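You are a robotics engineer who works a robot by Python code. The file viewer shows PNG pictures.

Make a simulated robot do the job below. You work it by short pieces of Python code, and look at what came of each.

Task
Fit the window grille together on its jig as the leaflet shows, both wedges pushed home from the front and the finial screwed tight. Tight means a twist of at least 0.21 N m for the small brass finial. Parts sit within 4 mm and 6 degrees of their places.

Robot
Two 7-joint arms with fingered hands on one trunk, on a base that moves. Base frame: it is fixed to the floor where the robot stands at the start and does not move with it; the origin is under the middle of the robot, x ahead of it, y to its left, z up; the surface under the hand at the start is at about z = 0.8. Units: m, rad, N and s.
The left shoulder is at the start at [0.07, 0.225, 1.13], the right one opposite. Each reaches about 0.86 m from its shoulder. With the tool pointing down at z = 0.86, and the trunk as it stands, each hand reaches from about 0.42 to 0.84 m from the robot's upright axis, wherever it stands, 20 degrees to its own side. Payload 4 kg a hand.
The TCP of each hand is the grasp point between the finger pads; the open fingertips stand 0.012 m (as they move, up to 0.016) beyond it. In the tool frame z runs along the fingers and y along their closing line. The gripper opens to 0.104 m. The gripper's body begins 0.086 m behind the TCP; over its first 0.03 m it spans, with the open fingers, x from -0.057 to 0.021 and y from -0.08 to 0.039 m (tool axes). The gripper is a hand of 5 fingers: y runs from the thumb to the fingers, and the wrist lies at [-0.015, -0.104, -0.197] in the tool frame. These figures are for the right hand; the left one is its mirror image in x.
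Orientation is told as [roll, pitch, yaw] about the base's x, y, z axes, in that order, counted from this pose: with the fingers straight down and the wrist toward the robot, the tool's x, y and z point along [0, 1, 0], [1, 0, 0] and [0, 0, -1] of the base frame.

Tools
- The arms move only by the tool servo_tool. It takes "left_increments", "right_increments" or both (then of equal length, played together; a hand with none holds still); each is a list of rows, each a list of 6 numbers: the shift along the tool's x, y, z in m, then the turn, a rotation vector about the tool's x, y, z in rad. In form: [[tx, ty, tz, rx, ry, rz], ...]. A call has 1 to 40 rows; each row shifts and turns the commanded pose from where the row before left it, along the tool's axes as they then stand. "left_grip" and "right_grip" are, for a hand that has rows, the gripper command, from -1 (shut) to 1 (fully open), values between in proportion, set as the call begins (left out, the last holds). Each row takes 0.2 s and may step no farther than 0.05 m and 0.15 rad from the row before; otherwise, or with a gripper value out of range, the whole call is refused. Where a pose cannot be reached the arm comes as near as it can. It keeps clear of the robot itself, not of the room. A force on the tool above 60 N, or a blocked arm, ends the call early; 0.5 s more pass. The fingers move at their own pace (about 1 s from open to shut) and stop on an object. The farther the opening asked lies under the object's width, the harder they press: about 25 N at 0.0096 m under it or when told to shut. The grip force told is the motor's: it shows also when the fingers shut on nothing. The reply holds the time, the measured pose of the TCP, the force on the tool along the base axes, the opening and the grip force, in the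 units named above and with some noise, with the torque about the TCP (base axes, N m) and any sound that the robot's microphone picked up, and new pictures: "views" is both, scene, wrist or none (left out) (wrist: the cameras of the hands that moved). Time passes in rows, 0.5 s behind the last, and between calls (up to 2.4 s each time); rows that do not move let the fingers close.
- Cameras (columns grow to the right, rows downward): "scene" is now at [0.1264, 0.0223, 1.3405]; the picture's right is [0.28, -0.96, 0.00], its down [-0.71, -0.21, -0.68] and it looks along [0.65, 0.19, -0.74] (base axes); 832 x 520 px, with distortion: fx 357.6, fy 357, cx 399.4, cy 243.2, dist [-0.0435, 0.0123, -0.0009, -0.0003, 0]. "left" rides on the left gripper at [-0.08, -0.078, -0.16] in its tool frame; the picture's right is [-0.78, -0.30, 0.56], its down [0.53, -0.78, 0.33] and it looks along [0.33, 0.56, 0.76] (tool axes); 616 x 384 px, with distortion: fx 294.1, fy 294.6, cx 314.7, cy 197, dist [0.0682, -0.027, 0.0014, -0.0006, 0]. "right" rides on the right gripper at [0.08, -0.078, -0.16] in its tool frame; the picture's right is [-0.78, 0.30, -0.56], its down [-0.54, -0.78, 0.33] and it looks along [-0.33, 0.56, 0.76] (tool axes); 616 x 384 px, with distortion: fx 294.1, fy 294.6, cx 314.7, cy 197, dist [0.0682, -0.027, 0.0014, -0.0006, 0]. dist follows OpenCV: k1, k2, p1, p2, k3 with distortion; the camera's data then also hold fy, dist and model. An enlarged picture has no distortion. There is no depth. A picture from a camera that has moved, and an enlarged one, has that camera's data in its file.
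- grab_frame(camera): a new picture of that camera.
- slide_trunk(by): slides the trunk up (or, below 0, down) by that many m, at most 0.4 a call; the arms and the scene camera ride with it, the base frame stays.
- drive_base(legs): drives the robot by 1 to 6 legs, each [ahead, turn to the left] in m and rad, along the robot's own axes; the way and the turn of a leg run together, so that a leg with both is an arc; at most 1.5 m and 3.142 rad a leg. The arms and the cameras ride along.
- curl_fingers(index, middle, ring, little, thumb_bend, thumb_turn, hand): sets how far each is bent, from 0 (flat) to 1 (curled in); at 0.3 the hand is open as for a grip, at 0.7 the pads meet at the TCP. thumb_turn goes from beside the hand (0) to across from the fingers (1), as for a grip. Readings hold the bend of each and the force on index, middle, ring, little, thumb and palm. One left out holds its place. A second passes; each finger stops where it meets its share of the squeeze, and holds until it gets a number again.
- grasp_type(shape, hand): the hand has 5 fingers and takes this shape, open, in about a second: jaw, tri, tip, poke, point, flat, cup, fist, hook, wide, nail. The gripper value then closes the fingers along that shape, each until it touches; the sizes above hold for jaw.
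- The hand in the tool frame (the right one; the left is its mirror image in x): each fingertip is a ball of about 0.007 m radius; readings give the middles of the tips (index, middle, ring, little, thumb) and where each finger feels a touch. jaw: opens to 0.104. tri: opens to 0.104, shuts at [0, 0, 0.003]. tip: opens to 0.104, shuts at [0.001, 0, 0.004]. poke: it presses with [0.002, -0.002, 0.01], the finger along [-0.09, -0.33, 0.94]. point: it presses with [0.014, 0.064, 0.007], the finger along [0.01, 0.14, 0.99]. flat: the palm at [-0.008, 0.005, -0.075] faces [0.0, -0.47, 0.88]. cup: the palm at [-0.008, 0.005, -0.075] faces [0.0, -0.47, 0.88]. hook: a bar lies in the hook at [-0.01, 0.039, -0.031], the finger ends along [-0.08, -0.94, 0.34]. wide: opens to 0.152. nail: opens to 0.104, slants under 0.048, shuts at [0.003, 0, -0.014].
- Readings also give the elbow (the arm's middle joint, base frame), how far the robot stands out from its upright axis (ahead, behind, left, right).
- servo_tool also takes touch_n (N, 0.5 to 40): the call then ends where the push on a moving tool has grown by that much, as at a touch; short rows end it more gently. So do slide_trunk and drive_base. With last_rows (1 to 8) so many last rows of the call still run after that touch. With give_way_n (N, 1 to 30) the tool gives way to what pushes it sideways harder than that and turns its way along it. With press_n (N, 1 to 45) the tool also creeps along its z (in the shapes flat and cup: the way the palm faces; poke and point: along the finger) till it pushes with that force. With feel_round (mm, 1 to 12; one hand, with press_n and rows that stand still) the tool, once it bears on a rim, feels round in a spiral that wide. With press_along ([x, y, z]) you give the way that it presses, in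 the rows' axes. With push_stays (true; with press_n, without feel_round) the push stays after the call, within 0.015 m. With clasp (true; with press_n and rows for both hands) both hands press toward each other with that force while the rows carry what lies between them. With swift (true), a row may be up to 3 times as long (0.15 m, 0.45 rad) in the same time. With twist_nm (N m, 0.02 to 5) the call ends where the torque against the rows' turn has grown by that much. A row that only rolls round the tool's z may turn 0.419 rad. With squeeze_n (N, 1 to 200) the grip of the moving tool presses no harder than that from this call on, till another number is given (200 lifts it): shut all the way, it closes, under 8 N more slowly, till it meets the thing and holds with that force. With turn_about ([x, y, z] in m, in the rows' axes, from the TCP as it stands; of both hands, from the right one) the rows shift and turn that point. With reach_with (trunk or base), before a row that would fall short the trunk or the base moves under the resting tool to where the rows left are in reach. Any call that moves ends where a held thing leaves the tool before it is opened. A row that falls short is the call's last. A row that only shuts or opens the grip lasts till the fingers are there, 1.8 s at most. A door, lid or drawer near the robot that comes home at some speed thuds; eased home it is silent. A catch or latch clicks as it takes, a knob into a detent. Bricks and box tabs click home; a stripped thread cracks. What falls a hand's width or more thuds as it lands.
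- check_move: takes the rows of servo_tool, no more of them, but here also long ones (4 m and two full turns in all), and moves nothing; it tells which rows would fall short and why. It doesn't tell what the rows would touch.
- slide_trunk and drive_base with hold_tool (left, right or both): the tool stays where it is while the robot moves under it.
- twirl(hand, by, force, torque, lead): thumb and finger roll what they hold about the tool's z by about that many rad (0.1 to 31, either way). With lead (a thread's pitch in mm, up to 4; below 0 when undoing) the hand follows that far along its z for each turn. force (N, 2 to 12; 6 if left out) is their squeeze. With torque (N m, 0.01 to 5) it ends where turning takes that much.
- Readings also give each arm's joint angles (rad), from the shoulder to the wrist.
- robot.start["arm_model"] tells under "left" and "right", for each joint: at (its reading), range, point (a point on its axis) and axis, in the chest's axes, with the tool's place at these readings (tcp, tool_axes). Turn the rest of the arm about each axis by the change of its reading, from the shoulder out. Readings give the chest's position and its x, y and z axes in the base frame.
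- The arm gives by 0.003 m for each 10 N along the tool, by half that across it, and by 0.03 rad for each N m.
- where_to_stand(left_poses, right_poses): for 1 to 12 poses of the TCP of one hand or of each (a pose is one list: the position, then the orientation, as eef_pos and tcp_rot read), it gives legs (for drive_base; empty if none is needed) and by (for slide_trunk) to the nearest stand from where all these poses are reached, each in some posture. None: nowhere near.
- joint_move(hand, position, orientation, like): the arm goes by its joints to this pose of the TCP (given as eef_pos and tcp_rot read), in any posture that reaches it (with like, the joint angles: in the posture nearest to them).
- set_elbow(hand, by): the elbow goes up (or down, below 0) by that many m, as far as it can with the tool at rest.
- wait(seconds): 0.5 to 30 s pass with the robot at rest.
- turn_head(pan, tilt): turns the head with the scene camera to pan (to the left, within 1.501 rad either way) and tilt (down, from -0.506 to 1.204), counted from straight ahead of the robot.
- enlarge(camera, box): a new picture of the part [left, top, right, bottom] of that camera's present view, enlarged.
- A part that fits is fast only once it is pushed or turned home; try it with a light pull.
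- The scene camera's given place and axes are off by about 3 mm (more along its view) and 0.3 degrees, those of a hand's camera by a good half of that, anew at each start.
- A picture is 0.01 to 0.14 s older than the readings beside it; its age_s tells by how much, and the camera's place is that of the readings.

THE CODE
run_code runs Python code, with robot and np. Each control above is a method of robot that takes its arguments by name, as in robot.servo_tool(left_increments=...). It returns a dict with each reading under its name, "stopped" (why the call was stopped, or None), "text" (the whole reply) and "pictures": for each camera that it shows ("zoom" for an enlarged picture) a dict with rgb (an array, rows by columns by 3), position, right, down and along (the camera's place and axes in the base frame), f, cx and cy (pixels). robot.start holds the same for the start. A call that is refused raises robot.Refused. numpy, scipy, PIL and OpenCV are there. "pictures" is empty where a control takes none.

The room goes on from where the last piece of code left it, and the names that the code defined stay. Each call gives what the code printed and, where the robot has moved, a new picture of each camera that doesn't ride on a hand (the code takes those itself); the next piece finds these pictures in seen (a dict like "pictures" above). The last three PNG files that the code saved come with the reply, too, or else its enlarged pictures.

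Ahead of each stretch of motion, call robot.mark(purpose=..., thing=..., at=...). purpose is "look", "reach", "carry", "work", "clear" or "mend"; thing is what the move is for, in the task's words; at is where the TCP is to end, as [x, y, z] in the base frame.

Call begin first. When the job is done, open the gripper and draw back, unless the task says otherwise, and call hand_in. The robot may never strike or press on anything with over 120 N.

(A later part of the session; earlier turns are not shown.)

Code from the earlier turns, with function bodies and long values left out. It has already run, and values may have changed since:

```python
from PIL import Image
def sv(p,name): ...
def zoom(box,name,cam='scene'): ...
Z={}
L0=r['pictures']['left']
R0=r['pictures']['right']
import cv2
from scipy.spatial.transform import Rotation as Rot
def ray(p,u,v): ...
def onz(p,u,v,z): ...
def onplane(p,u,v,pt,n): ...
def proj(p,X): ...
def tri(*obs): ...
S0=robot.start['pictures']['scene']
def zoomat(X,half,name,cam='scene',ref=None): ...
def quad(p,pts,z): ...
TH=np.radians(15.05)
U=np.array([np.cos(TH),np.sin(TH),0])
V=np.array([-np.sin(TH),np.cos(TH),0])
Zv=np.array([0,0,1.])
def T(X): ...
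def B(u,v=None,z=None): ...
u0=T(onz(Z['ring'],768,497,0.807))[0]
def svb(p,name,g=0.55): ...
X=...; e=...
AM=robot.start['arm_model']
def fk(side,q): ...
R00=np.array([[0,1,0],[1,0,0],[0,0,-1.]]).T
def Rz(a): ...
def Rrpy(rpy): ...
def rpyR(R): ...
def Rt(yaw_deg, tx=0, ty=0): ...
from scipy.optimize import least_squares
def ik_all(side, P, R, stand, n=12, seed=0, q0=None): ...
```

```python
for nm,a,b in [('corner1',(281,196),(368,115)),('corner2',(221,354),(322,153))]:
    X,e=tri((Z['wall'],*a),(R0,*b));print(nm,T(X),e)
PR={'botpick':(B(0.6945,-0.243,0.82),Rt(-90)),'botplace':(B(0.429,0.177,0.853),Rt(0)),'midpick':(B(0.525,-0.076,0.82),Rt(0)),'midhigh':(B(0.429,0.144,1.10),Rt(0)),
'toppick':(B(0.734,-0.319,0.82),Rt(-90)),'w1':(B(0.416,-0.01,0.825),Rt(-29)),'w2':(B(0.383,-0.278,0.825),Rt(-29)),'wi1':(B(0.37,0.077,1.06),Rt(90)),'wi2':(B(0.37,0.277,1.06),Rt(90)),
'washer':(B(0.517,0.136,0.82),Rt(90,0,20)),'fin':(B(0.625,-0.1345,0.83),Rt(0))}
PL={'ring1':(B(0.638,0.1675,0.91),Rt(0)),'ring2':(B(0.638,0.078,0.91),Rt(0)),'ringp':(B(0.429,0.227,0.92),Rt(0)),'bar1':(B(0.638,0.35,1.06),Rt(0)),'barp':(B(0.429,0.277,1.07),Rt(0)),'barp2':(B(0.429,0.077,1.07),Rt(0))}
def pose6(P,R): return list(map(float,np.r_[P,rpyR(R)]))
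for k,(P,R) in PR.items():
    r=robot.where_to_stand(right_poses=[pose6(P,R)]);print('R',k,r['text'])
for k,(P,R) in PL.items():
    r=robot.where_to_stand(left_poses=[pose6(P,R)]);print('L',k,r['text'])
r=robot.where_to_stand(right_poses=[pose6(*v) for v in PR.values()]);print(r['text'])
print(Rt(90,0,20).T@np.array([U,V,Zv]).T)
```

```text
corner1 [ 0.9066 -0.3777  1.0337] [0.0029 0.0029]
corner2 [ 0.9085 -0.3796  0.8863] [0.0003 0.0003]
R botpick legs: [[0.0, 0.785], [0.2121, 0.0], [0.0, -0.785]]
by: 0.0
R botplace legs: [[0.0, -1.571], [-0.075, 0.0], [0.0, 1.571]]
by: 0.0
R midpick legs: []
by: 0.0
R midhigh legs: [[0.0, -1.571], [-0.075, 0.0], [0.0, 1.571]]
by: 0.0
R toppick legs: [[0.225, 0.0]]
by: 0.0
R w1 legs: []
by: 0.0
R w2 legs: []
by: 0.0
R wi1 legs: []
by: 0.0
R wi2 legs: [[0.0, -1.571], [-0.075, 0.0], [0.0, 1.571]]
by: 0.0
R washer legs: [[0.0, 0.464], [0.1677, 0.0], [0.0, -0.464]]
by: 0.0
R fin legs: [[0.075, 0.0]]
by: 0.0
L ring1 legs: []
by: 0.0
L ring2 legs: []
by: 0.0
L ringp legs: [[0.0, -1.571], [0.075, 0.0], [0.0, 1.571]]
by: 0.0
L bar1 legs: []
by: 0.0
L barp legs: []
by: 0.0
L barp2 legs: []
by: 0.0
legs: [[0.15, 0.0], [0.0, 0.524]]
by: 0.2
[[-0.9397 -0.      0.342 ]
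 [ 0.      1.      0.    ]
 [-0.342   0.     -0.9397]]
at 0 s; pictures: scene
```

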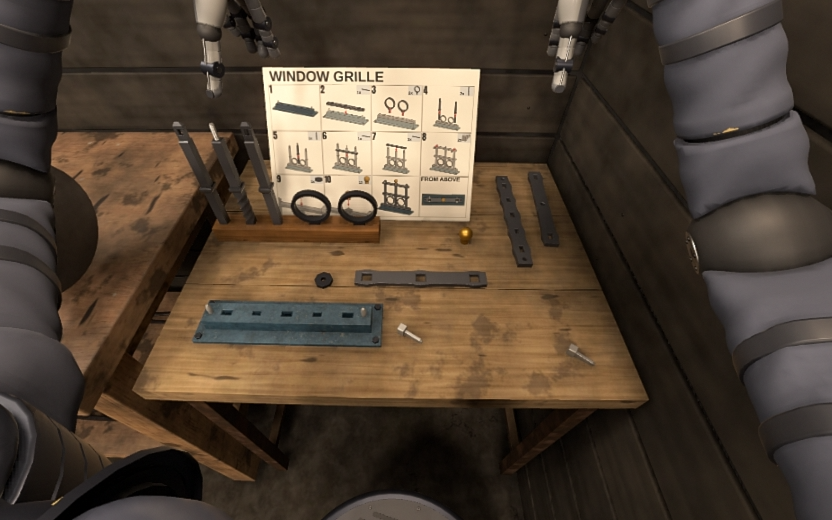

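```python
import time
def report(stand,sides=('right','left'),n=6):
    print('stand',stand)
    for side,PP in (('right',PR),('left',PL)):
        if side not in sides: continue
        for k,(P,R) in PP.items():
            o=ik_all(side,P,R,stand,n=n)
            if o: print('  ',side[0],k,'m%.2f'%o[0][0],o[0][1].round(2),'elb',o[0][2].round(2),len(o))
            else: print('  ',side[0],k,'NONE')
t0=time.time()
report((0,0,-15,1.13))
report((0.06,0.0,15,1.2))
print(time.time()-t0)
```

```text
stand (0, 0, -15, 1.13)
   r botpick NONE
   r botplace NONE
   r midpick m0.64 [ 1.26  0.24 -1.56  1.71  0.64 -1.34  1.29] elb [ 0.29 -0.37  1.03] 6
   r midhigh m0.07 [ 2.23 -0.33 -1.56  1.43  1.56 -1.43  1.55] elb [ 0.28 -0.18  1.32] 6
   r toppick NONE
   r w1 m0.30 [ 1.54 -0.1  -1.88  1.84  0.94 -1.69  2.26] elb [ 0.34 -0.27  1.11] 6
   r w2 m0.20 [ 1.24  0.87 -1.63  2.31  0.56 -1.59  1.73] elb [ 0.16 -0.52  1.05] 6
   r wi1 m0.47 [ 1.72  0.07 -1.32  1.72  1.85 -1.16 -0.15] elb [ 0.32 -0.32  1.18] 6
   r wi2 NONE
   r washer NONE
   r fin m0.61 [ 1.25  0.21 -1.4   1.33  0.74 -1.16  0.93] elb [ 0.3  -0.36  1.03] 6
   l ring1 m0.63 [ 1.33  1.11 -1.34  1.88  0.91 -1.29  1.09] elb [0.35 0.44 1.1 ] 6
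   l ring2 m0.65 [ 1.46  0.88 -1.5   1.83  0.89 -1.36  1.27] elb [0.4  0.38 1.11] 6
   l ringp NONE
   l bar1 m0.62 [ 1.6   1.41 -1.21  1.67  1.3  -1.39  0.5 ] elb [0.28 0.49 1.14] 6
   l barp m0.08 [ 1.02  1.93 -0.52  2.44  1.59 -1.35  0.93] elb [0.13 0.52 1.2 ] 6
   l barp2 m0.09 [ 2.25  0.94 -1.7   2.42  1.51 -1.64  1.69] elb [0.35 0.4  1.26] 6
stand (0.06, 0.0, 15, 1.2)
   r botpick m0.31 [ 1.32  0.76 -1.74  1.32  1.06 -1.7   2.48] elb [ 0.48 -0.34  1.13] 5
   r botplace m0.28 [ 1.38 -0.03 -1.9   1.86  0.78 -1.73  2.24] elb [ 0.49 -0.09  1.13] 6
   r midpick m0.28 [ 0.24  0.7  -0.74  2.23  0.09 -1.6   1.15] elb [ 0.31 -0.37  0.95] 6
   r midhigh m0.47 [ 2.25  0.08 -1.77  2.04  1.58 -1.52  2.16] elb [ 0.44 -0.14  1.4 ] 6
   r toppick m0.40 [ 0.76 -0.    0.56  1.12 -1.01 -1.59  1.25] elb [ 0.42 -0.15  0.97] 5
   r w1 m0.22 [-0.24 -0.16 -0.63  2.23 -0.93 -1.79  0.97] elb [ 0.11 -0.15  0.88] 6
   r w2 NONE
   r wi1 m0.11 [ 1.37  0.62 -1.14  2.4   1.42 -1.32  0.45] elb [ 0.5  -0.3   1.15] 6
   r wi2 m0.46 [ 1.67  0.06 -1.48  1.81  1.38 -1.07  0.53] elb [ 0.5  -0.11  1.23] 6
   r washer m0.79 [ 0.86  0.39 -1.1   1.41  1.5  -1.16 -0.45] elb [ 0.45 -0.24  1.  ] 6
   r fin m0.51 [ 0.28  0.73 -0.48  2.    0.3  -1.42  0.89] elb [ 0.33 -0.38  0.96] 6
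   l ring1 m0.79 [ 1.25  0.39 -1.43  1.59  0.74 -1.22  1.  ] elb [0.33 0.42 1.11] 6
   l ring2 m0.58 [ 1.3   0.18 -1.51  1.51  0.72 -1.27  1.15] elb [0.37 0.35 1.11] 6
   l ringp m0.11 [ 1.17  0.91 -1.48  2.4   0.62 -1.38  1.27] elb [0.2  0.53 1.12] 6
   l bar1 m0.80 [ 1.55  0.75 -1.36  1.55  1.21 -1.21  0.57] elb [0.26 0.5  1.2 ] 6
   l barp m0.11 [ 1.74  1.09 -1.48  2.4   1.23 -1.36  1.1 ] elb [0.16 0.55 1.23] 6
   l barp2 m0.22 [ 2.04  0.33 -1.7   2.29  1.27 -1.39  1.78] elb [0.32 0.39 1.34] 6
54.21198797225952
at 0 s; pictures: none, as the robot has not moved
```

```python
r=robot.check_move(right_increments=[[0,0,0.1,0,0,0],[0,-0.05,0.2,0,0,0]]);print(r['text']);print(r.keys())
def rod(a,t):
    K=np.array([[0,-a[2],a[1]],[a[2],0,-a[0]],[-a[1],a[0],0]]);return np.eye(3)+np.sin(t)*K+(1-np.cos(t))*K@K
AMn={s:dict(p=np.array(AM[s]['point']),a=np.array(AM[s]['axis'])/np.linalg.norm(AM[s]['axis'],axis=1)[:,None],at=np.array(AM[s]['at']),rg=np.array(AM[s]['range']),tcp=np.array(AM[s]['tcp']),ta=np.array(AM[s]['tool_axes']).T) for s in AM}
def fk(side,q):
    m=AMn[side];R=np.eye(3);t=np.zeros(3);pts=np.zeros((7,3));ax=np.zeros((7,3))
    for i in range(7):
        p=m['p'][i];pts[i]=R@p+t;ax[i]=R@m['a'][i]
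        Ri=rod(m['a'][i],q[i]-m['at'][i]);t=t+R@(p-Ri@p);R=R@Ri
    return R@m['tcp']+t,R@m['ta'],pts,ax
def solve(side,q,Pc,Rc,it=30):
    for k in range(it):
        p,r,pts,ax=fk(side,q)
        e=np.r_[Pc-p,cv2.Rodrigues(Rc@r.T)[0].ravel()*0.3]
        J=np.vstack([np.cross(ax,p-pts).T,0.3*ax.T])
        if np.linalg.norm(e)<5e-4: return q,J,pts
        dq=J.T@np.linalg.solve(J@J.T+1e-4*np.eye(6),e)
        q=q+dq*min(1,0.5/np.abs(dq).max())
    return None,None,None
def sweep(side,P,R,stand,q0=None):
    c=B(stand[0],stand[1],stand[3]);Rc=Rz(TH+np.radians(stand[2]))
    Pc=Rc.T@(P-c);Rcc=Rc.T@R;m=AMn[side];rg=m['rg']
    q,J,pts=solve(side,np.array(q0 if q0 is not None else [1.2,0.5,-1.3,1.7,0.8,-1.4,1.2]),Pc,Rcc,60)
    if q is None: return []
    out=[]
    for sg in (1,-1):
        qq,JJ,pp=q,J,pts;prev=None
        for k in range(32):
            n=np.linalg.svd(JJ)[2][-1]
            if prev is None: n=n*sg*np.sign(n[2])
            elif n@prev<0: n=-n
            prev=n
            mg=np.min(np.minimum(qq-rg[:,0],rg[:,1]-qq))
            if mg>0: out.append((mg,qq.copy(),T(c+Rc@pp[3])))
            qq,JJ,pp=solve(side,qq+0.15*n,Pc,Rcc,8)
            if qq is None: break
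    return out
def rep2(stand,zs,sides=('right','left'),keys=None):
    print('stand',stand)
    for side,PP in (('right',PR),('left',PL)):
        if side not in sides: continue
        for k,(P,R) in PP.items():
            if keys and k not in keys: continue
            s='  %s %-9s'%(side[0],k)
            for z in zs:
                o=[x for x in sweep(side,P,R,(*stand,z)) if x[0]>0.05]
                if o:
                    vs=[x[2][1] for x in o]
                    s+=' | m%.2f v%.2f..%.2f'%(max(x[0] for x in o),min(vs),max(vs))
                else: s+=' |       none        '
            print(s)
t0=time.time()
for st in [(0.06,0,15),(0.08,0.05,0),(0.04,0.04,10)]: rep2(st,(1.13,1.25,1.38))
print(time.time()-t0)
```

```text
every row is in reach
right fingertips at the last pose, as now bent (base frame): [[0.636, -0.034, 0.863], [0.637, -0.051, 0.862], [0.637, -0.068, 0.866], [0.635, -0.083, 0.885], [0.519, -0.04, 0.864]]
dict_keys(['stopped', 'text', 'every row is in reach', 'right fingertips at the last pose, as now bent (base frame)', 'pictures'])
stand (0.06, 0, 15)
  r botpick   | m0.39 v-0.36..-0.04 | m0.46 v-0.33..-0.04 | m0.63 v-0.26..-0.08
  r botplace  | m0.34 v-0.10..-0.02 | m0.34 v-0.14..-0.01 | m0.43 v-0.15..-0.01
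  r midpick   | m0.16 v-0.40..-0.10 | m0.39 v-0.39..-0.11 | m0.78 v-0.37..-0.11
  r midhigh   | m0.51 v-0.16..-0.14 | m0.44 v-0.13..-0.05 | m0.39 v-0.13..-0.03
  r toppick   | m0.44 v-0.38..-0.04 | m0.60 v-0.34..-0.07 |       none        
  r w1        | m0.11 v-0.20..-0.11 | m0.30 v-0.24..-0.13 | m0.51 v-0.28..-0.12
  r w2        |       none         | m0.05 v-0.51..-0.16 | m0.49 v-0.48..-0.14
  r wi1       | m0.19 v-0.33..-0.19 | m0.09 v-0.32..-0.20 | m0.19 v-0.33..-0.14
  r wi2       | m0.47 v-0.13..-0.01 | m0.46 v-0.11..-0.03 | m0.47 v-0.13..-0.01
  r washer    | m0.90 v-0.26..-0.09 | m0.81 v-0.24..-0.06 | m0.59 v-0.18..-0.06
  r fin       | m0.41 v-0.44..-0.07 | m0.61 v-0.42..-0.09 | m0.98 v-0.38..-0.09
  l ring1     | m0.81 v0.18..0.42 | m0.78 v0.18..0.41 | m0.69 v0.17..0.38
  l ring2     | m0.59 v0.19..0.36 | m0.57 v0.17..0.35 | m0.48 v0.16..0.31
  l ringp     | m0.07 v0.43..0.53 | m0.18 v0.15..0.52 | m0.46 v0.12..0.50
  l bar1      | m0.86 v0.22..0.50 | m0.95 v0.20..0.51 | m1.02 v0.19..0.50
  l barp      | m0.20 v0.48..0.55 | m0.09 v0.48..0.55 | m0.17 v0.15..0.55
  l barp2     | m0.30 v0.29..0.40 | m0.19 v0.15..0.40 | m0.27 v0.13..0.40
stand (0.08, 0.05, 0)
  r botpick   | m0.42 v-0.33..-0.07 | m0.52 v-0.29..-0.07 |       none        
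  r botplace  | m0.24 v-0.12..-0.05 | m0.29 v-0.14..-0.05 | m0.37 v-0.15..-0.05
  r midpick   | m0.24 v-0.40..-0.09 | m0.46 v-0.38..-0.06 | m0.85 v-0.35..-0.06
  r midhigh   | m0.44 v-0.17..-0.13 | m0.36 v-0.14..-0.06 | m0.31 v-0.15..-0.05
  r toppick   | m0.50 v-0.33..-0.08 | m0.63 v-0.28..-0.11 |       none        
  r w1        | m0.16 v-0.23..-0.06 | m0.35 v-0.27..-0.07 | m0.55 v-0.27..-0.07
  r w2        |       none         | m0.12 v-0.49..-0.09 | m0.54 v-0.46..-0.08
  r wi1       | m0.24 v-0.34..-0.20 | m0.14 v-0.33..-0.20 | m0.23 v-0.34..-0.14
  r wi2       | m0.33 v-0.13..-0.05 | m0.31 v-0.12..-0.05 | m0.33 v-0.13..-0.05
  r washer    | m0.67 v-0.24..-0.08 | m0.59 v-0.22..-0.06 | m0.35 v-0.14..-0.06
  r fin       | m0.54 v-0.42..-0.07 | m0.73 v-0.40..-0.07 | m1.03 v-0.35..-0.07
  l ring1     | m0.57 v0.17..0.47 | m0.67 v0.17..0.46 | m0.94 v0.17..0.43
  l ring2     | m0.69 v0.18..0.39 | m0.74 v0.16..0.39 | m0.73 v0.16..0.36
  l ringp     |       none         |       none         | m0.28 v0.17..0.53
  l bar1      | m0.65 v0.49..0.56 | m0.57 v0.19..0.57 | m0.65 v0.18..0.56
  l barp      |       none         |       none         |       none        
  l barp2     | m0.18 v0.33..0.39 | m0.06 v0.18..0.37 | m0.14 v0.16..0.38
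stand (0.04, 0.04, 10)
  r botpick   | m0.42 v-0.32..-0.03 | m0.54 v-0.29..-0.03 |       none        
  r botplace  | m0.39 v-0.12..-0.00 | m0.40 v-0.14..0.01 | m0.48 v-0.15..-0.03
  r midpick   | m0.24 v-0.40..-0.06 | m0.46 v-0.38..-0.07 | m0.85 v-0.35..-0.07
  r midhigh   | m0.53 v-0.17..-0.13 | m0.40 v-0.14..-0.04 | m0.43 v-0.15..-0.01
  r toppick   | m0.50 v-0.32..-0.06 | m0.63 v-0.28..-0.11 |       none        
  r w1        | m0.15 v-0.23..-0.07 | m0.36 v-0.27..-0.09 | m0.54 v-0.27..-0.09
  r w2        |       none         | m0.13 v-0.49..-0.10 | m0.55 v-0.46..-0.10
  r wi1       | m0.23 v-0.34..-0.19 | m0.14 v-0.33..-0.19 | m0.23 v-0.34..-0.14
  r wi2       | m0.51 v-0.13..-0.01 | m0.50 v-0.12..-0.02 | m0.51 v-0.13..0.00
  r washer    | m0.85 v-0.24..-0.08 | m0.76 v-0.22..-0.04 | m0.50 v-0.14..-0.03
  r fin       | m0.54 v-0.41..-0.05 | m0.74 v-0.39..-0.05 | m1.10 v-0.35..-0.06
  l ring1     | m0.80 v0.20..0.44 | m0.78 v0.20..0.43 | m0.68 v0.20..0.39
  l ring2     | m0.57 v0.21..0.37 | m0.55 v0.19..0.36 | m0.46 v0.18..0.32
  l ringp     | m0.07 v0.45..0.55 | m0.18 v0.17..0.54 | m0.47 v0.17..0.52
  l bar1      | m0.83 v0.23..0.52 | m0.90 v0.22..0.53 | m0.98 v0.21..0.53
  l barp      | m0.18 v0.51..0.57 | m0.07 v0.51..0.58 | m0.15 v0.19..0.57
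  l barp2     | m0.37 v0.28..0.40 | m0.27 v0.19..0.40 | m0.34 v0.15..0.40
14.543195486068726
at 0 s; pictures: scene
```

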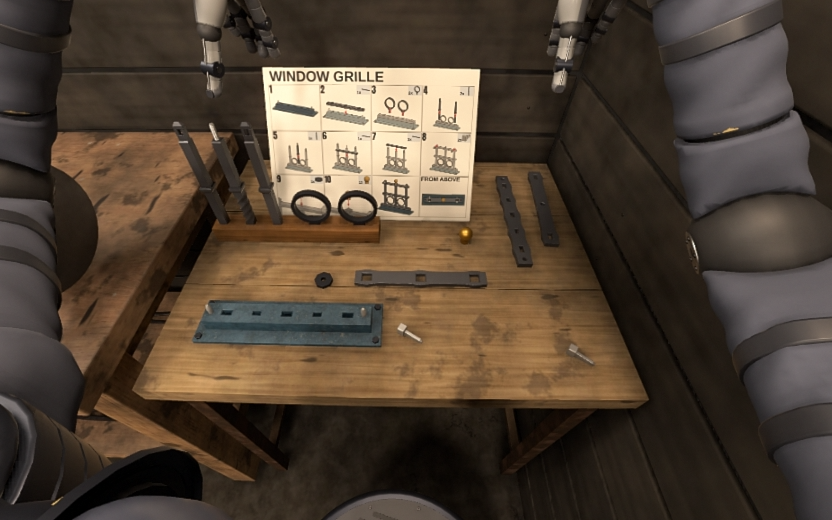

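```python
for st in [(0.05,0.003,22),(0.05,0.03,22),(0.06,0.05,18),(0.05,0.01,28)]: rep2(st,(1.15,1.25,1.36))
```

```text
stand (0.05, 0.003, 22)
  r botpick   | m0.38 v-0.36..-0.00 | m0.46 v-0.33..0.01 | m0.58 v-0.28..-0.03
  r botplace  | m0.41 v-0.09..0.03 | m0.42 v-0.13..0.04 | m0.46 v-0.15..0.01
  r midpick   | m0.12 v-0.40..-0.08 | m0.34 v-0.39..-0.12 | m0.66 v-0.37..-0.11
  r midhigh   | m0.45 v-0.15..-0.13 | m0.35 v-0.12..-0.04 | m0.36 v-0.11..0.01
  r toppick   | m0.45 v-0.37..-0.02 | m0.60 v-0.34..-0.05 | m0.56 v-0.27..-0.12
  r w1        | m0.11 v-0.19..-0.10 | m0.32 v-0.24..-0.12 | m0.48 v-0.28..-0.12
  r w2        |       none         |       none         | m0.41 v-0.48..-0.15
  r wi1       | m0.09 v-0.33..-0.18 |       none         | m0.08 v-0.33..-0.17
  r wi2       | m0.63 v-0.12..-0.00 | m0.59 v-0.11..-0.01 | m0.62 v-0.12..0.02
  r washer    | m0.92 v-0.26..-0.09 | m0.98 v-0.24..-0.04 | m0.82 v-0.20..-0.03
  r fin       | m0.38 v-0.43..-0.06 | m0.56 v-0.42..-0.06 | m0.86 v-0.38..-0.08
  l ring1     | m0.60 v0.21..0.40 | m0.58 v0.20..0.39 | m0.50 v0.20..0.36
  l ring2     | m0.39 v0.21..0.34 | m0.37 v0.21..0.33 | m0.30 v0.20..0.29
  l ringp     | m0.20 v0.36..0.52 | m0.30 v0.14..0.52 | m0.52 v0.13..0.50
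  l bar1      | m0.89 v0.25..0.48 | m0.93 v0.25..0.49 | m0.91 v0.24..0.48
  l barp      | m0.29 v0.44..0.54 | m0.22 v0.45..0.55 | m0.27 v0.16..0.54
  l barp2     | m0.39 v0.24..0.40 | m0.32 v0.17..0.40 | m0.37 v0.13..0.40
stand (0.05, 0.03, 22)
  r botpick   | m0.39 v-0.35..0.04 | m0.49 v-0.32..0.03 | m0.60 v-0.27..-0.02
  r botplace  | m0.41 v-0.08..0.05 | m0.40 v-0.13..0.05 | m0.46 v-0.15..0.01
  r midpick   | m0.10 v-0.40..-0.07 | m0.32 v-0.39..-0.07 | m0.64 v-0.36..-0.09
  r midhigh   | m0.37 v-0.15..-0.13 | m0.26 v-0.11..-0.03 | m0.27 v-0.10..0.02
  r toppick   | m0.48 v-0.36..-0.01 | m0.63 v-0.33..-0.04 | m0.53 v-0.25..-0.12
  r w1        |       none         | m0.27 v-0.25..-0.09 | m0.53 v-0.28..-0.09
  r w2        |       none         | m0.07 v-0.46..-0.45 | m0.43 v-0.46..-0.13
  r wi1       |       none         |       none         |       none        
  r wi2       | m0.55 v-0.12..0.00 | m0.49 v-0.10..-0.01 | m0.55 v-0.12..0.03
  r washer    | m0.87 v-0.26..-0.10 | m1.05 v-0.24..-0.01 | m0.89 v-0.20..-0.01
  r fin       | m0.38 v-0.42..-0.02 | m0.56 v-0.40..-0.03 | m0.86 v-0.37..-0.03
  l ring1     | m0.54 v0.24..0.41 | m0.52 v0.24..0.40 | m0.44 v0.23..0.37
  l ring2     | m0.32 v0.24..0.34 | m0.30 v0.24..0.33 | m0.22 v0.22..0.30
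  l ringp     | m0.21 v0.39..0.53 | m0.30 v0.17..0.53 | m0.52 v0.17..0.51
  l bar1      | m0.87 v0.28..0.50 | m0.90 v0.27..0.51 | m0.87 v0.25..0.50
  l barp      | m0.28 v0.43..0.56 | m0.20 v0.46..0.56 | m0.25 v0.19..0.56
  l barp2     | m0.44 v0.24..0.40 | m0.37 v0.21..0.40 | m0.41 v0.17..0.40
stand (0.06, 0.05, 18)
  r botpick   | m0.41 v-0.34..0.03 | m0.51 v-0.32..0.03 | m0.62 v-0.26..-0.02
  r botplace  | m0.38 v-0.08..0.04 | m0.39 v-0.13..0.05 | m0.47 v-0.15..0.01
  r midpick   | m0.10 v-0.40..-0.05 | m0.32 v-0.39..-0.08 | m0.65 v-0.36..-0.07
  r midhigh   | m0.34 v-0.15..-0.13 | m0.23 v-0.11..-0.03 | m0.24 v-0.11..0.03
  r toppick   | m0.50 v-0.35..-0.01 | m0.64 v-0.32..-0.04 | m0.48 v-0.24..-0.12
  r w1        |       none         | m0.25 v-0.25..-0.08 | m0.56 v-0.28..-0.08
  r w2        |       none         | m0.09 v-0.46..-0.44 | m0.45 v-0.45..-0.11
  r wi1       |       none         |       none         |       none        
  r wi2       | m0.53 v-0.12..0.01 | m0.47 v-0.11..-0.00 | m0.52 v-0.12..0.04
  r washer    | m0.86 v-0.26..-0.09 | m1.02 v-0.24..-0.00 | m0.86 v-0.19..-0.01
  r fin       | m0.39 v-0.42..-0.02 | m0.57 v-0.40..-0.04 | m0.87 v-0.37..-0.03
  l ring1     | m0.61 v0.24..0.43 | m0.59 v0.24..0.42 | m0.52 v0.23..0.39
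  l ring2     | m0.38 v0.24..0.36 | m0.36 v0.24..0.35 | m0.30 v0.23..0.32
  l ringp     | m0.12 v0.40..0.55 | m0.23 v0.17..0.54 | m0.45 v0.17..0.52
  l bar1      | m0.88 v0.28..0.53 | m0.93 v0.27..0.54 | m0.98 v0.26..0.53
  l barp      | m0.19 v0.45..0.57 | m0.11 v0.49..0.58 | m0.16 v0.19..0.58
  l barp2     | m0.40 v0.26..0.40 | m0.33 v0.20..0.40 | m0.37 v0.19..0.40
stand (0.05, 0.01, 28)
  r botpick   | m0.39 v-0.36..0.05 | m0.45 v-0.34..0.04 | m0.55 v-0.29..-0.01
  r botplace  | m0.40 v-0.07..0.07 | m0.40 v-0.13..0.06 | m0.45 v-0.15..0.02
  r midpick   |       none         | m0.27 v-0.39..-0.11 | m0.61 v-0.37..-0.10
  r midhigh   | m0.36 v-0.14..-0.12 | m0.25 v-0.10..-0.03 | m0.26 v-0.09..0.04
  r toppick   | m0.45 v-0.37..-0.01 | m0.62 v-0.35..-0.03 | m0.71 v-0.28..-0.09
  r w1        |       none         | m0.25 v-0.25..-0.12 | m0.48 v-0.28..-0.12
  r w2        |       none         | m0.05 v-0.45..-0.44 | m0.42 v-0.46..-0.16
  r wi1       |       none         |       none         |       none        
  r wi2       | m0.53 v-0.11..0.01 | m0.47 v-0.10..-0.01 | m0.53 v-0.11..0.02
  r washer    | m0.80 v-0.26..-0.10 | m1.00 v-0.25..-0.01 | m0.97 v-0.21..-0.01
  r fin       | m0.32 v-0.43..-0.01 | m0.50 v-0.41..-0.03 | m0.80 v-0.38..-0.04
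  l ring1     | m0.43 v0.26..0.39 | m0.41 v0.23..0.37 | m0.32 v0.22..0.34
  l ring2     | m0.22 v0.25..0.32 | m0.20 v0.25..0.31 | m0.12 v0.23..0.27
  l ringp     | m0.29 v0.35..0.52 | m0.38 v0.17..0.51 | m0.59 v0.14..0.49
  l bar1      | m0.72 v0.28..0.46 | m0.75 v0.27..0.47 | m0.73 v0.26..0.47
  l barp      | m0.37 v0.39..0.54 | m0.30 v0.43..0.54 | m0.35 v0.19..0.54
  l barp2     | m0.48 v0.23..0.40 | m0.41 v0.20..0.40 | m0.45 v0.17..0.40
at 0 s; pictures: none, as the robot has not moved
```

```python
Z['above']=zoom([415,185,470,215],'a.png');svb(Z['above'],'a.png',0.7)
Z['rnear']=zoom([490,215,580,272],'b.png');svb(Z['rnear'],'b.png')
Z['rfar']=zoom([480,165,570,222],'c.png');svb(Z['rfar'],'c.png')
```

```text
at 0 s; pictures: a.png, b.png, c.png
```

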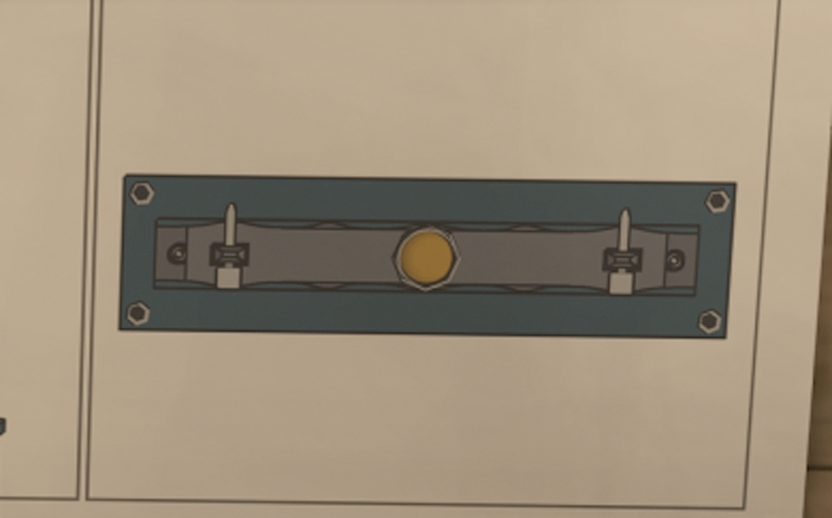

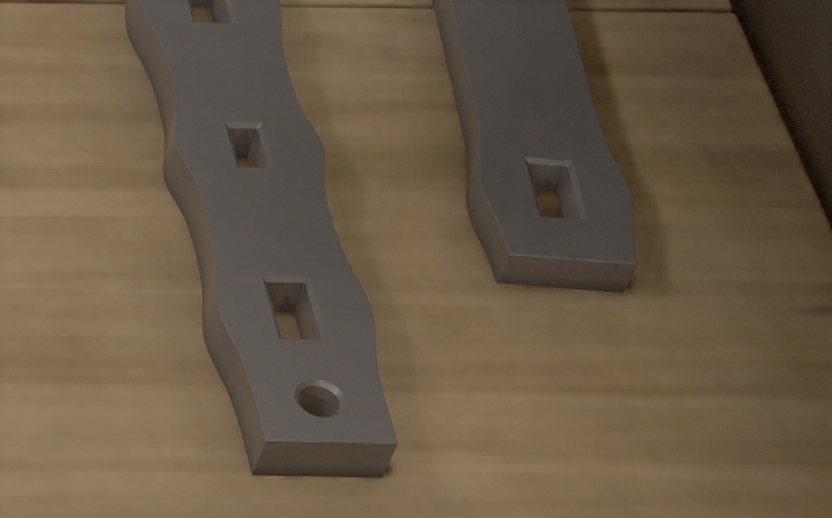

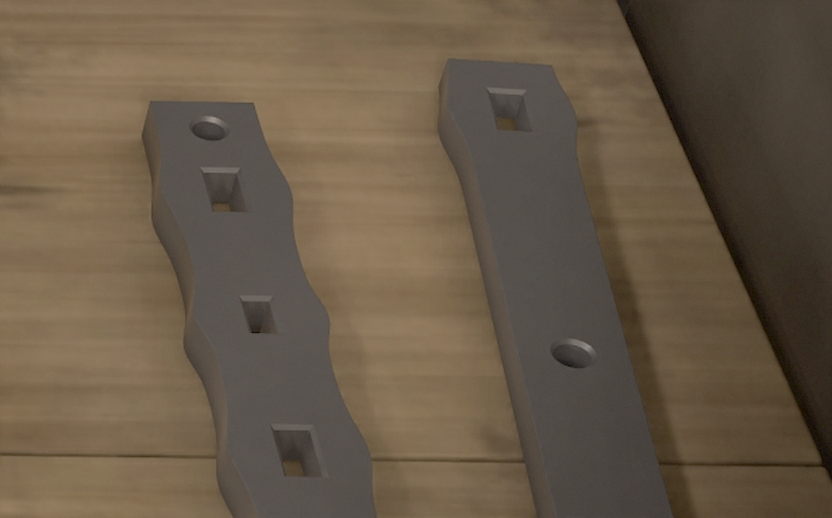

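```python
def height(p,top,bot,z0=0.807):
    b=onz(p,*bot,z0);o,d=ray(p,*top);n=np.array([d[0],d[1],0]);t=onplane(p,*top,b,n);return t[2]-z0
print('bot thick',height(Z['rnear'],(397,443),(385,476)),height(Z['rnear'],(265,441),(252,474)))
print('top thick',height(Z['rnear'],(636,264),(626,291)),height(Z['rnear'],(509,255),(498,282)))
print('mid thick',height(Z['mid'],(790,394),(786,408)),height(Z['mid'],(52,383),(55,399)))
zb=0.819
print('bot corners',T(quad(Z['rnear'],[(265,441),(397,443),(319,398),(218,318),(374,318)],zb)),T(quad(Z['rfar'],[(150,101),(254,103),(209,128),(230,462),(372,462)],zb)))
print('bot hole',T(quad(Z['rnear'],[(263,276),(309,277),(324,340),(278,338),(295,398),(343,398)],zb)))
zb=0.817
print('top corners',T(quad(Z['rnear'],[(509,255),(636,264),(525,156),(572,160),(587,220),(538,217)],zb)),T(quad(Z['rfar'],[(448,59),(552,65),(574,353),(551,353),(597,353)],zb)))
print('mid',T(quad(Z['mid'],[(59,317),(52,383),(790,394),(778,326),(94,326),(154,327),(150,375),(89,373)],0.815)))
# bars: front faces on the plane u=0.630
uf=0.630
for nm,p,pts in [('bar3',Z['btop'],[(634,228),(705,229),(631,216)]),('bar2',Z['btop'],[(372,226),(444,226)]),('collar',Z['bbot'],[(535,111),(627,113)])]:
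    print(nm,[T(onplane(p,*q,B(uf-(0.003 if nm=='collar' else 0),0,0),U)) for q in pts])
print('tenon',[T(onplane(Z['btop'],*q,B(uf+0.004,0,0),U)) for q in [(621,174),(694,175),(601,120),(672,122),(595,98),(667,100),(619,122),(655,122),(640,173),(674,174)]])
print('tip',[T(onplane(Z['btop'],*q,B(uf+0.008,0,0),U)) for q in [(628,63),(367,76),(416,196),(92,57)]])
print('ring',[T(onplane(Z['ring'],*q,B(0.632,0,0),U)) for q in [(442,215),(751,232),(590,112),(610,339),(585,135),(73,205),(386,228),(208,107)]])
```

```text
bot thick 0.010768722594958868 0.011061826589594204
top thick 0.008559998759407383 0.008809924987729922
mid thick 0.007753934661563711 0.008939208666262854
bot corners [[ 0.5577 -0.2285  0.819 ]
 [ 0.5577 -0.2559  0.819 ]
 [ 0.5697 -0.2423  0.819 ]
 [ 0.5919 -0.2254  0.819 ]
 [ 0.5925 -0.2592  0.819 ]] [[ 0.8308 -0.2301  0.819 ]
 [ 0.8304 -0.2577  0.819 ]
 [ 0.8193 -0.2438  0.819 ]
 [ 0.69   -0.226   0.819 ]
 [ 0.6906 -0.2597  0.819 ]]
bot hole [[ 0.6044 -0.2377  0.819 ]
 [ 0.6043 -0.2477  0.819 ]
 [ 0.586  -0.247   0.819 ]
 [ 0.5864 -0.2372  0.819 ]
 [ 0.5696 -0.2372  0.819 ]
 [ 0.5698 -0.2474  0.819 ]]
top corners [[ 0.6136 -0.2942  0.817 ]
 [ 0.6114 -0.3215  0.817 ]
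 [ 0.6444 -0.3058  0.817 ]
 [ 0.6433 -0.3161  0.817 ]
 [ 0.6246 -0.3144  0.817 ]
 [ 0.6253 -0.3037  0.817 ]] [[ 0.8539 -0.315   0.817 ]
 [ 0.8517 -0.3426  0.817 ]
 [ 0.7332 -0.3187  0.817 ]
 [ 0.7331 -0.313   0.817 ]
 [ 0.7333 -0.3244  0.817 ]]
mid [[ 0.5387  0.0784  0.815 ]
 [ 0.5113  0.0778  0.815 ]
 [ 0.5116 -0.1634  0.815 ]
 [ 0.5396 -0.1635  0.815 ]
 [ 0.5351  0.0662  0.815 ]
 [ 0.5351  0.046   0.815 ]
 [ 0.5152  0.046   0.815 ]
 [ 0.5156  0.0661  0.815 ]]
bar3 [array([0.63  , 0.2488, 1.0277]), array([0.63  , 0.2338, 1.0276]), array([0.63  , 0.2485, 1.0305])]
bar2 [array([0.63  , 0.3043, 1.0275]), array([0.63  , 0.289 , 1.0277])]
collar [array([0.627 , 0.2533, 0.9335]), array([0.627 , 0.2307, 0.9332])]
tenon [array([0.634 , 0.2495, 1.0379]), array([0.634 , 0.2342, 1.0379]), array([0.634 , 0.2496, 1.0502]), array([0.634 , 0.235 , 1.0499]), array([0.634 , 0.2492, 1.0551]), array([0.634 , 0.2345, 1.0549]), array([0.634 , 0.246 , 1.0498]), array([0.634 , 0.2385, 1.0499]), array([0.634 , 0.2454, 1.0382]), array([0.634 , 0.2383, 1.0381])]
tip [array([0.638 , 0.2419, 1.0607]), array([0.638 , 0.2966, 1.0573]), array([0.638 , 0.297 , 1.0298]), array([0.638 , 0.3515, 1.0608])]
ring [array([0.632 , 0.1153, 0.8886]), array([0.632 , 0.0406, 0.8844]), array([0.632 , 0.0765, 0.9213]), array([0.632 , 0.078 , 0.8474]), array([0.632 , 0.0783, 0.9143]), array([0.632 , 0.2047, 0.8903]), array([0.632 , 0.1296, 0.8841]), array([0.632 , 0.166 , 0.9214])]
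at 0 s; pictures: none, as the robot has not moved
```

```python
ST={'last':robot.start}
LOG=[]
def note(r):
    if 'right_eef_pos' in r: ST['last']=r
    return r
def show(r=None,sides=('left','right')):
    r=r or ST['last']
    print('t',r['t'],'stopped',r['stopped'],'chest',r['chest position'])
    for s in sides:
        R=Rrpy(r[s+'_tcp_rot']);e=Rot.from_matrix(Rz(-TH)@R@R00.T).as_euler('ZXY',degrees=True)
        print(' ',s,'T',T(r[s+'_eef_pos']),'yaw,ru,rv',e.round(2),'F',T(r[s+'_wrist_force']).round(1),'M',T(r[s+'_ft_torque']).round(2),'w',r[s+'_width'],'gf',r[s+'_grip_force'],'elb',T(r[s+'_elbow']).round(3))
        print('    q',r[s+'_joint angles'],'ff',r[s+'_finger forces'])
    for l in r['text'].split('\n'):
        k=l.split(':')[0]
        if not (k.startswith('left_') or k.startswith('right_') or k in ('t','trunk travel left (down, up)','robot x, y, heading','stands out','chest position','chest axes','head pan, tilt')): print('  >',l)
robot.mark(purpose='reach',thing='bottom rail',at=list(map(float,B(0.6944,-0.243,0.82))))
r=note(robot.slide_trunk(by=0.13))
r=note(robot.drive_base(legs=[[0.03,0.54]]));show(r);print(r['text'])
```

```text
t 4.7 stopped None chest [0.0281, 0.0085, 1.257]
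  left T [0.4135 0.4464 1.3008] yaw,ru,rv [16.12 -0.06  0.11] F [ 0.2 -0.1 -0.6] M [ 0.01 -0.01  0.01] w 0.1036 gf 0.2 elb [0.156 0.542 1.252]
    q [1.466, 0.946, -0.559, 1.861, 1.246, -2.014, 0.627] ff [0.0, 0.1, 0.0, 0.1, 0.1, 0.0]
  right T [0.6448 0.1354 1.2962] yaw,ru,rv [16.06 -0.06  0.11] F [ 0.5 -0.5 -0.2] M [ 0.01 -0.02 -0.01] w 0.1034 gf 0.0 elb [ 0.473 -0.096  1.256]
    q [1.513, -0.003, -0.571, 1.274, 0.471, -2.011, 0.609] ff [0.0, 0.0, 0.0, 0.1, 0.0, 0.1]
t: 4.7
left_eef_pos: [0.2834, 0.5385, 1.3008]
left_tcp_rot: [-0.001, 0.002, 0.544]
left_wrist_force: [0.2, -0.1, -0.6]
left_ft_torque: [0.01, -0.01, 0.01]
left_width: 0.1036
left_grip_force: 0.2
left_shape: jaw
left_bend: [0.3, 0.3, 0.3, 0.3, 0.3, 0.97]
left_finger forces: [0.0, 0.1, 0.0, 0.1, 0.1, 0.0]
left_fingertips: [[-0.0061, 0.0583, 0.0028], [0.0106, 0.0584, 0.0043], [0.0276, 0.0595, -0.0004], [0.0428, 0.0565, -0.0191], [-0.0004, -0.0593, 0.0019]]
left_joint angles: [1.466, 0.946, -0.559, 1.861, 1.246, -2.014, 0.627]
left_elbow: [0.0097, 0.5636, 1.2519]
right_eef_pos: [0.5875, 0.2982, 1.2962]
right_tcp_rot: [-0.001, 0.002, 0.543]
right_wrist_force: [0.6, -0.4, -0.2]
right_ft_torque: [0.02, -0.02, -0.01]
right_width: 0.1034
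right_grip_force: 0.0
right_shape: jaw
right_bend: [0.3, 0.3, 0.3, 0.3, 0.3, 0.97]
right_finger forces: [0.0, 0.0, 0.0, 0.1, 0.0, 0.1]
right_fingertips: [[0.0055, 0.0578, 0.0028], [-0.0108, 0.0588, 0.0039], [-0.0279, 0.059, 0.0006], [-0.0425, 0.0569, -0.019], [-0.0002, -0.0587, 0.0016]]
right_joint angles: [1.513, -0.003, -0.571, 1.274, 0.471, -2.011, 0.609]
right_elbow: [0.4815, 0.0305, 1.2562]
trunk travel left (down, up): [-0.752, 0.188]
robot x, y, heading: [0.0266, 0.007, 0.548]
stands out: [0.704, 0.27, 0.568, 0.308]
chest position: [0.0281, 0.0085, 1.257]
chest axes: [[0.8559, 0.5171, 0.0], [-0.5171, 0.8559, -0.0006], [-0.0003, 0.0005, 1.0]]
head pan, tilt: [0.283, 0.829]
at 5 s; pictures: scene
```

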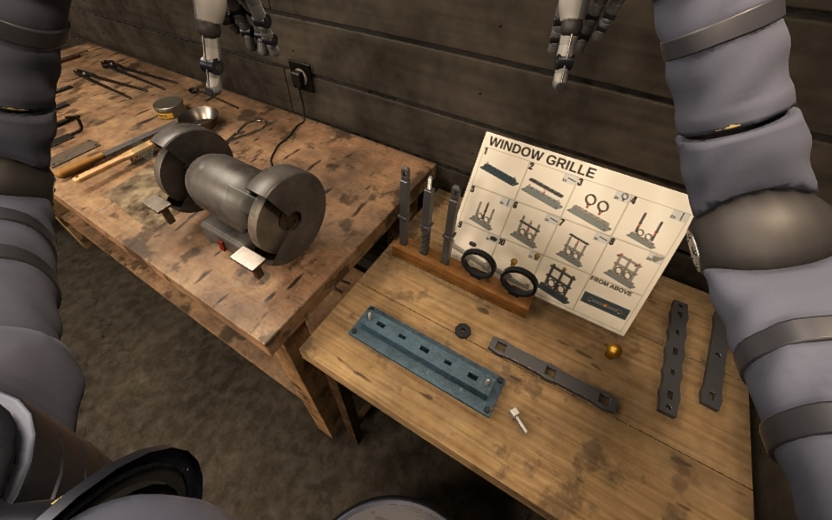

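```python
def grab(cam):
    p=robot.grab_frame(camera=cam)['pictures'][cam];p['cam']=cam;return p
def camR(p): return np.array([p['right'],p['down'],p['along']]).T
S1=grab('scene');L1=grab('left');R1=grab('right')
def rel(p,r,s):
    R=Rrpy(r[s+'_tcp_rot']);return R.T@(p['position']-np.array(r[s+'_eef_pos'])),Rot.from_matrix(R.T@camR(p)).as_rotvec()
print(rel(L0,robot.start,'left'),rel(L1,ST['last'],'left'))
print(rel(R0,robot.start,'right'),rel(R1,ST['last'],'right'))
print(S1['position'],T(S1['position']))
rr=robot.grab_frame(camera='left');print(rr.keys(),rr['text'])
Image.fromarray(np.vstack([L1['rgb'],R1['rgb']])).save('a.png')
Z['jig1']=zoom([340,295,520,420],'b.png')
```

```text
(array([-0.0786, -0.0757, -0.1601]), array([-0.6753, -0.6713, -2.5079])) (array([-0.0817, -0.079 , -0.1619]), array([-0.6756, -0.6736, -2.5071]))
(array([ 0.0797, -0.0789, -0.1597]), array([-0.6718,  0.6693,  2.507 ])) (array([ 0.081 , -0.0782, -0.1592]), array([-0.6724,  0.6759,  2.5073]))
[0.1249 0.0928 1.4678] [0.1447 0.0572 1.4678]
dict_keys(['stopped', 'text', 'taken', 'pictures']) taken
at 5 s; pictures: a.png, b.png
```

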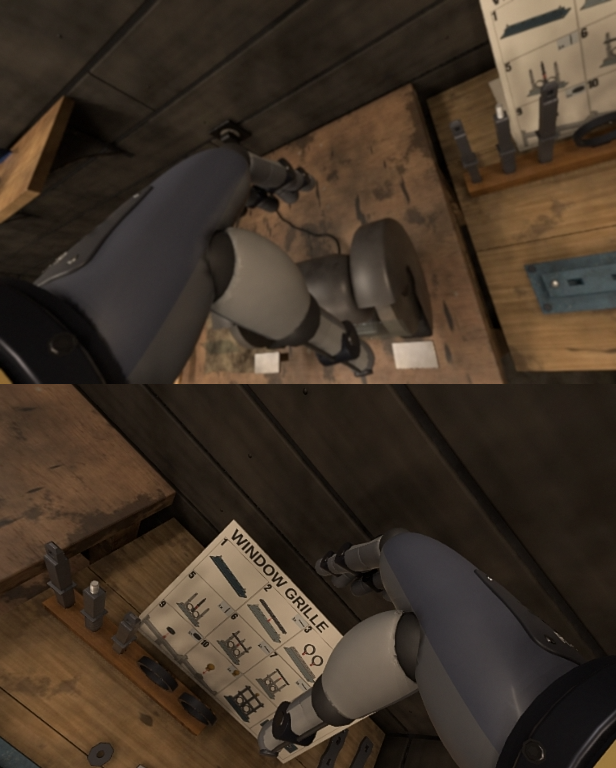

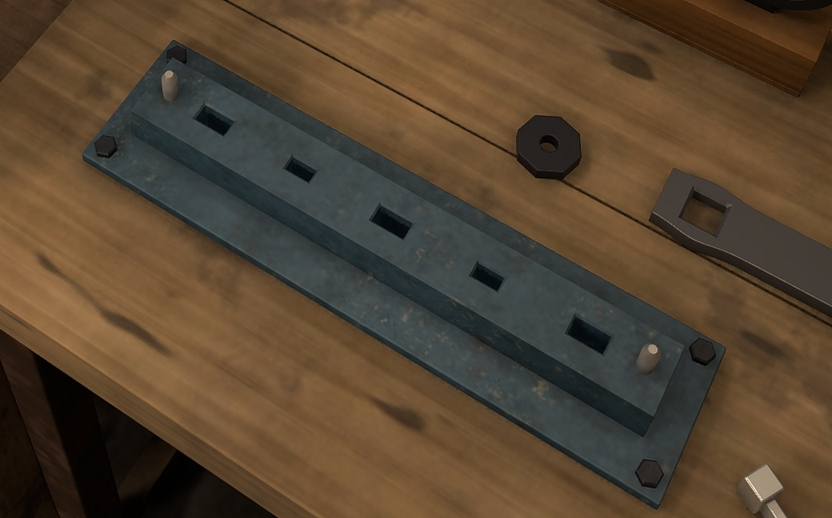

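```python
p=Z['jig1']
for nm,uv,z in [('pinL',(169,74),0.86),('h1',(213,119),0.839),('h3',(391,221),0.839),('h5',(588,334),0.839),('pinR',(653,349),0.86),('washer',(549,143),0.8155)]: print(nm,T(onz(p,*uv,z)))
X,e=tri((S1,248,260),(L1,415,355));print('grinder rest',T(X),e)
X,e=tri((S1,285,172),(L1,372,262));print('grinder top',T(X),e)
X,e=tri((S1,437,162),(L1,412,85));print('bench corner',T(X),e)
Z['L1jig']=zoom([500,220,616,330],'a.png','left');svb(Z['L1jig'],'a.png')
Z['L1rack']=zoom([430,70,616,200],'b.png','left');svb(Z['L1rack'],'b.png')
Z['R1rack']=zoom([10,145,250,384],'c.png','right');svb(Z['R1rack'],'c.png')
```

```text
pinL [0.4276 0.3041 0.86  ]
h1 [0.4282 0.2798 0.839 ]
h3 [0.4284 0.1803 0.839 ]
h5 [0.4286 0.0813 0.839 ]
pinR [0.4278 0.0547 0.86  ]
washer [0.5173 0.1387 0.8155]
grinder rest [0.3399 0.4956 0.9885] [0.0011 0.0011]
grinder top [0.452  0.4843 1.1103] [0.0064 0.0064]
bench corner [0.8825 0.4076 0.9036] [0.0055 0.0055]
at 5 s; pictures: a.png, b.png, c.png
```

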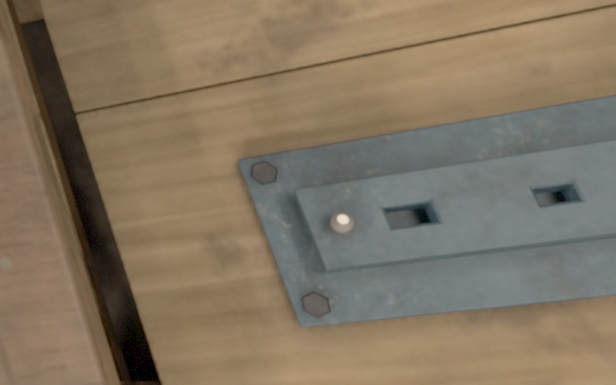

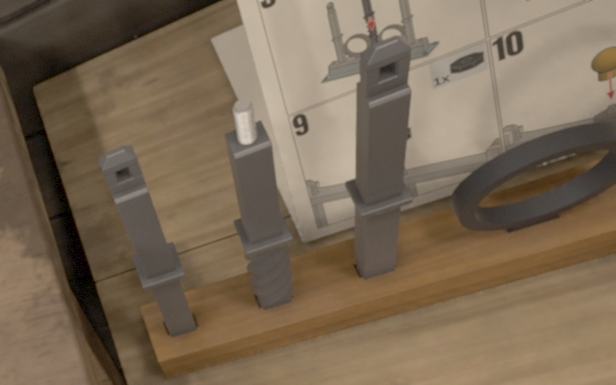

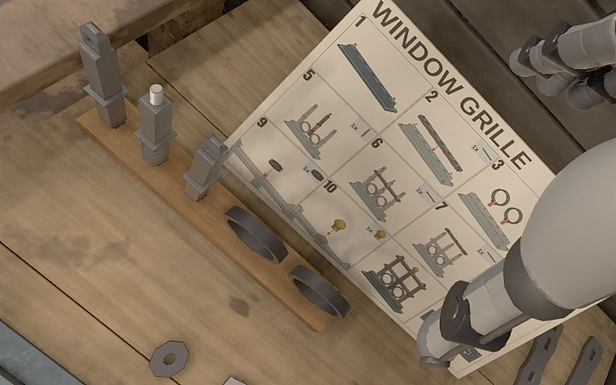

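```python
PICS=[]  # (cam, picture) used for calibration
def addpic(cam,p): p['cam']=cam;PICS.append(p);return p
for k in ['a','b','jig','mid','rails','jL','jR','ring','rnear','rfar','w1','w2','jig1','btop','bbot','c','jM']: Z[k]['cam']='scene'
for k in ['Lmid','Ljig','Lbars','L1jig','L1rack']: Z[k]['cam']='left'
for k in ['Rmid','Rrails','R1rack']: Z[k]['cam']='right'
S0['cam']='scene';L0['cam']='left';R0['cam']='right'
for k in ['a','b','jig','mid','rails','jig1','Lmid','Ljig','Lbars','L1jig','L1rack','Rmid','Rrails','R1rack']: PICS.append(Z[k])
PICS+= [S0,L0,R0]
def zq(box,cam):
    p=robot.enlarge(camera=cam,box=box)['pictures']['zoom'];p['cam']=cam;return p
Z['leaf1']=addpic('scene',zq([440,125,700,340],'scene'))
Z['mid1']=addpic('scene',zq([480,295,750,460],'scene'))
Z['R1leaf']=addpic('right',zq([130,130,340,300],'right'))
Z['L1leaf']=addpic('left',zq([470,0,616,150],'left'))
CAL={c:np.zeros(6) for c in ('scene','left','right')}
def cal(p,C=None):
    C=CAL if C is None else C
    e=C[p['cam']];R=camR(p);R2=R@cv2.Rodrigues(np.array(e[3:],float))[0]
    q=dict(p);q['position']=np.array(p['position'])+R@e[:3];q['right'],q['down'],q['along']=R2.T;return q
def rect(p,o,ex,ey,W,H,res):
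    xs,ys=np.meshgrid(np.arange(W)*res,np.arange(H)*res)
    X=o+xs[...,None]*ex+ys[...,None]*ey-p['position']
    c=X@camR(p);zc=np.maximum(c[...,2],1e-3);x=c[...,0]/zc;y=c[...,1]/zc;r2=x*x+y*y
    if p.get('dist') is not None:
        k1,k2,p1,p2,k3=p['dist'];f=1+k1*r2+k2*r2*r2
        x,y=x*f+2*p1*x*y+p2*(r2+2*x*x),y*f+p1*(r2+2*y*y)+2*p2*x*y
    u=(p['f']*x+p['cx']).astype(np.float32);v=(p.get('fy',p['f'])*y+p['cy']).astype(np.float32)
    h,w=p['rgb'].shape[:2];m=(u>1)&(u<w-2)&(v>1)&(v<h-2)&(c[...,2]>0.02)&(r2<2.2)
    im=cv2.remap(p['rgb'],u,v,cv2.INTER_CUBIC);im[~m]=0
    return im,m
lb=B(0.6832,0.28,0.807);ltop=B(0.8227,0.28,1.0716);eyl=(lb-ltop)/np.linalg.norm(lb-ltop)
PLANES={'table':(B(0.9,0.39,0.807),-V,-U,1520,1180,0.0005),'leaf':(ltop,-V,eyl,880,600,0.0005),'jigtop':(B(0.46,0.34,0.84),-V,-U,660,130,0.0005)}
ims=[rect(p,*PLANES['leaf'])[0] for p in (Z['leaf1'],Z['R1leaf'],L0,R0)]
Image.fromarray(np.vstack([np.hstack(ims[:2]),np.hstack(ims[2:])])[::2,::2]).save('a.png')
```

```text
at 5 s; pictures: a.png
```

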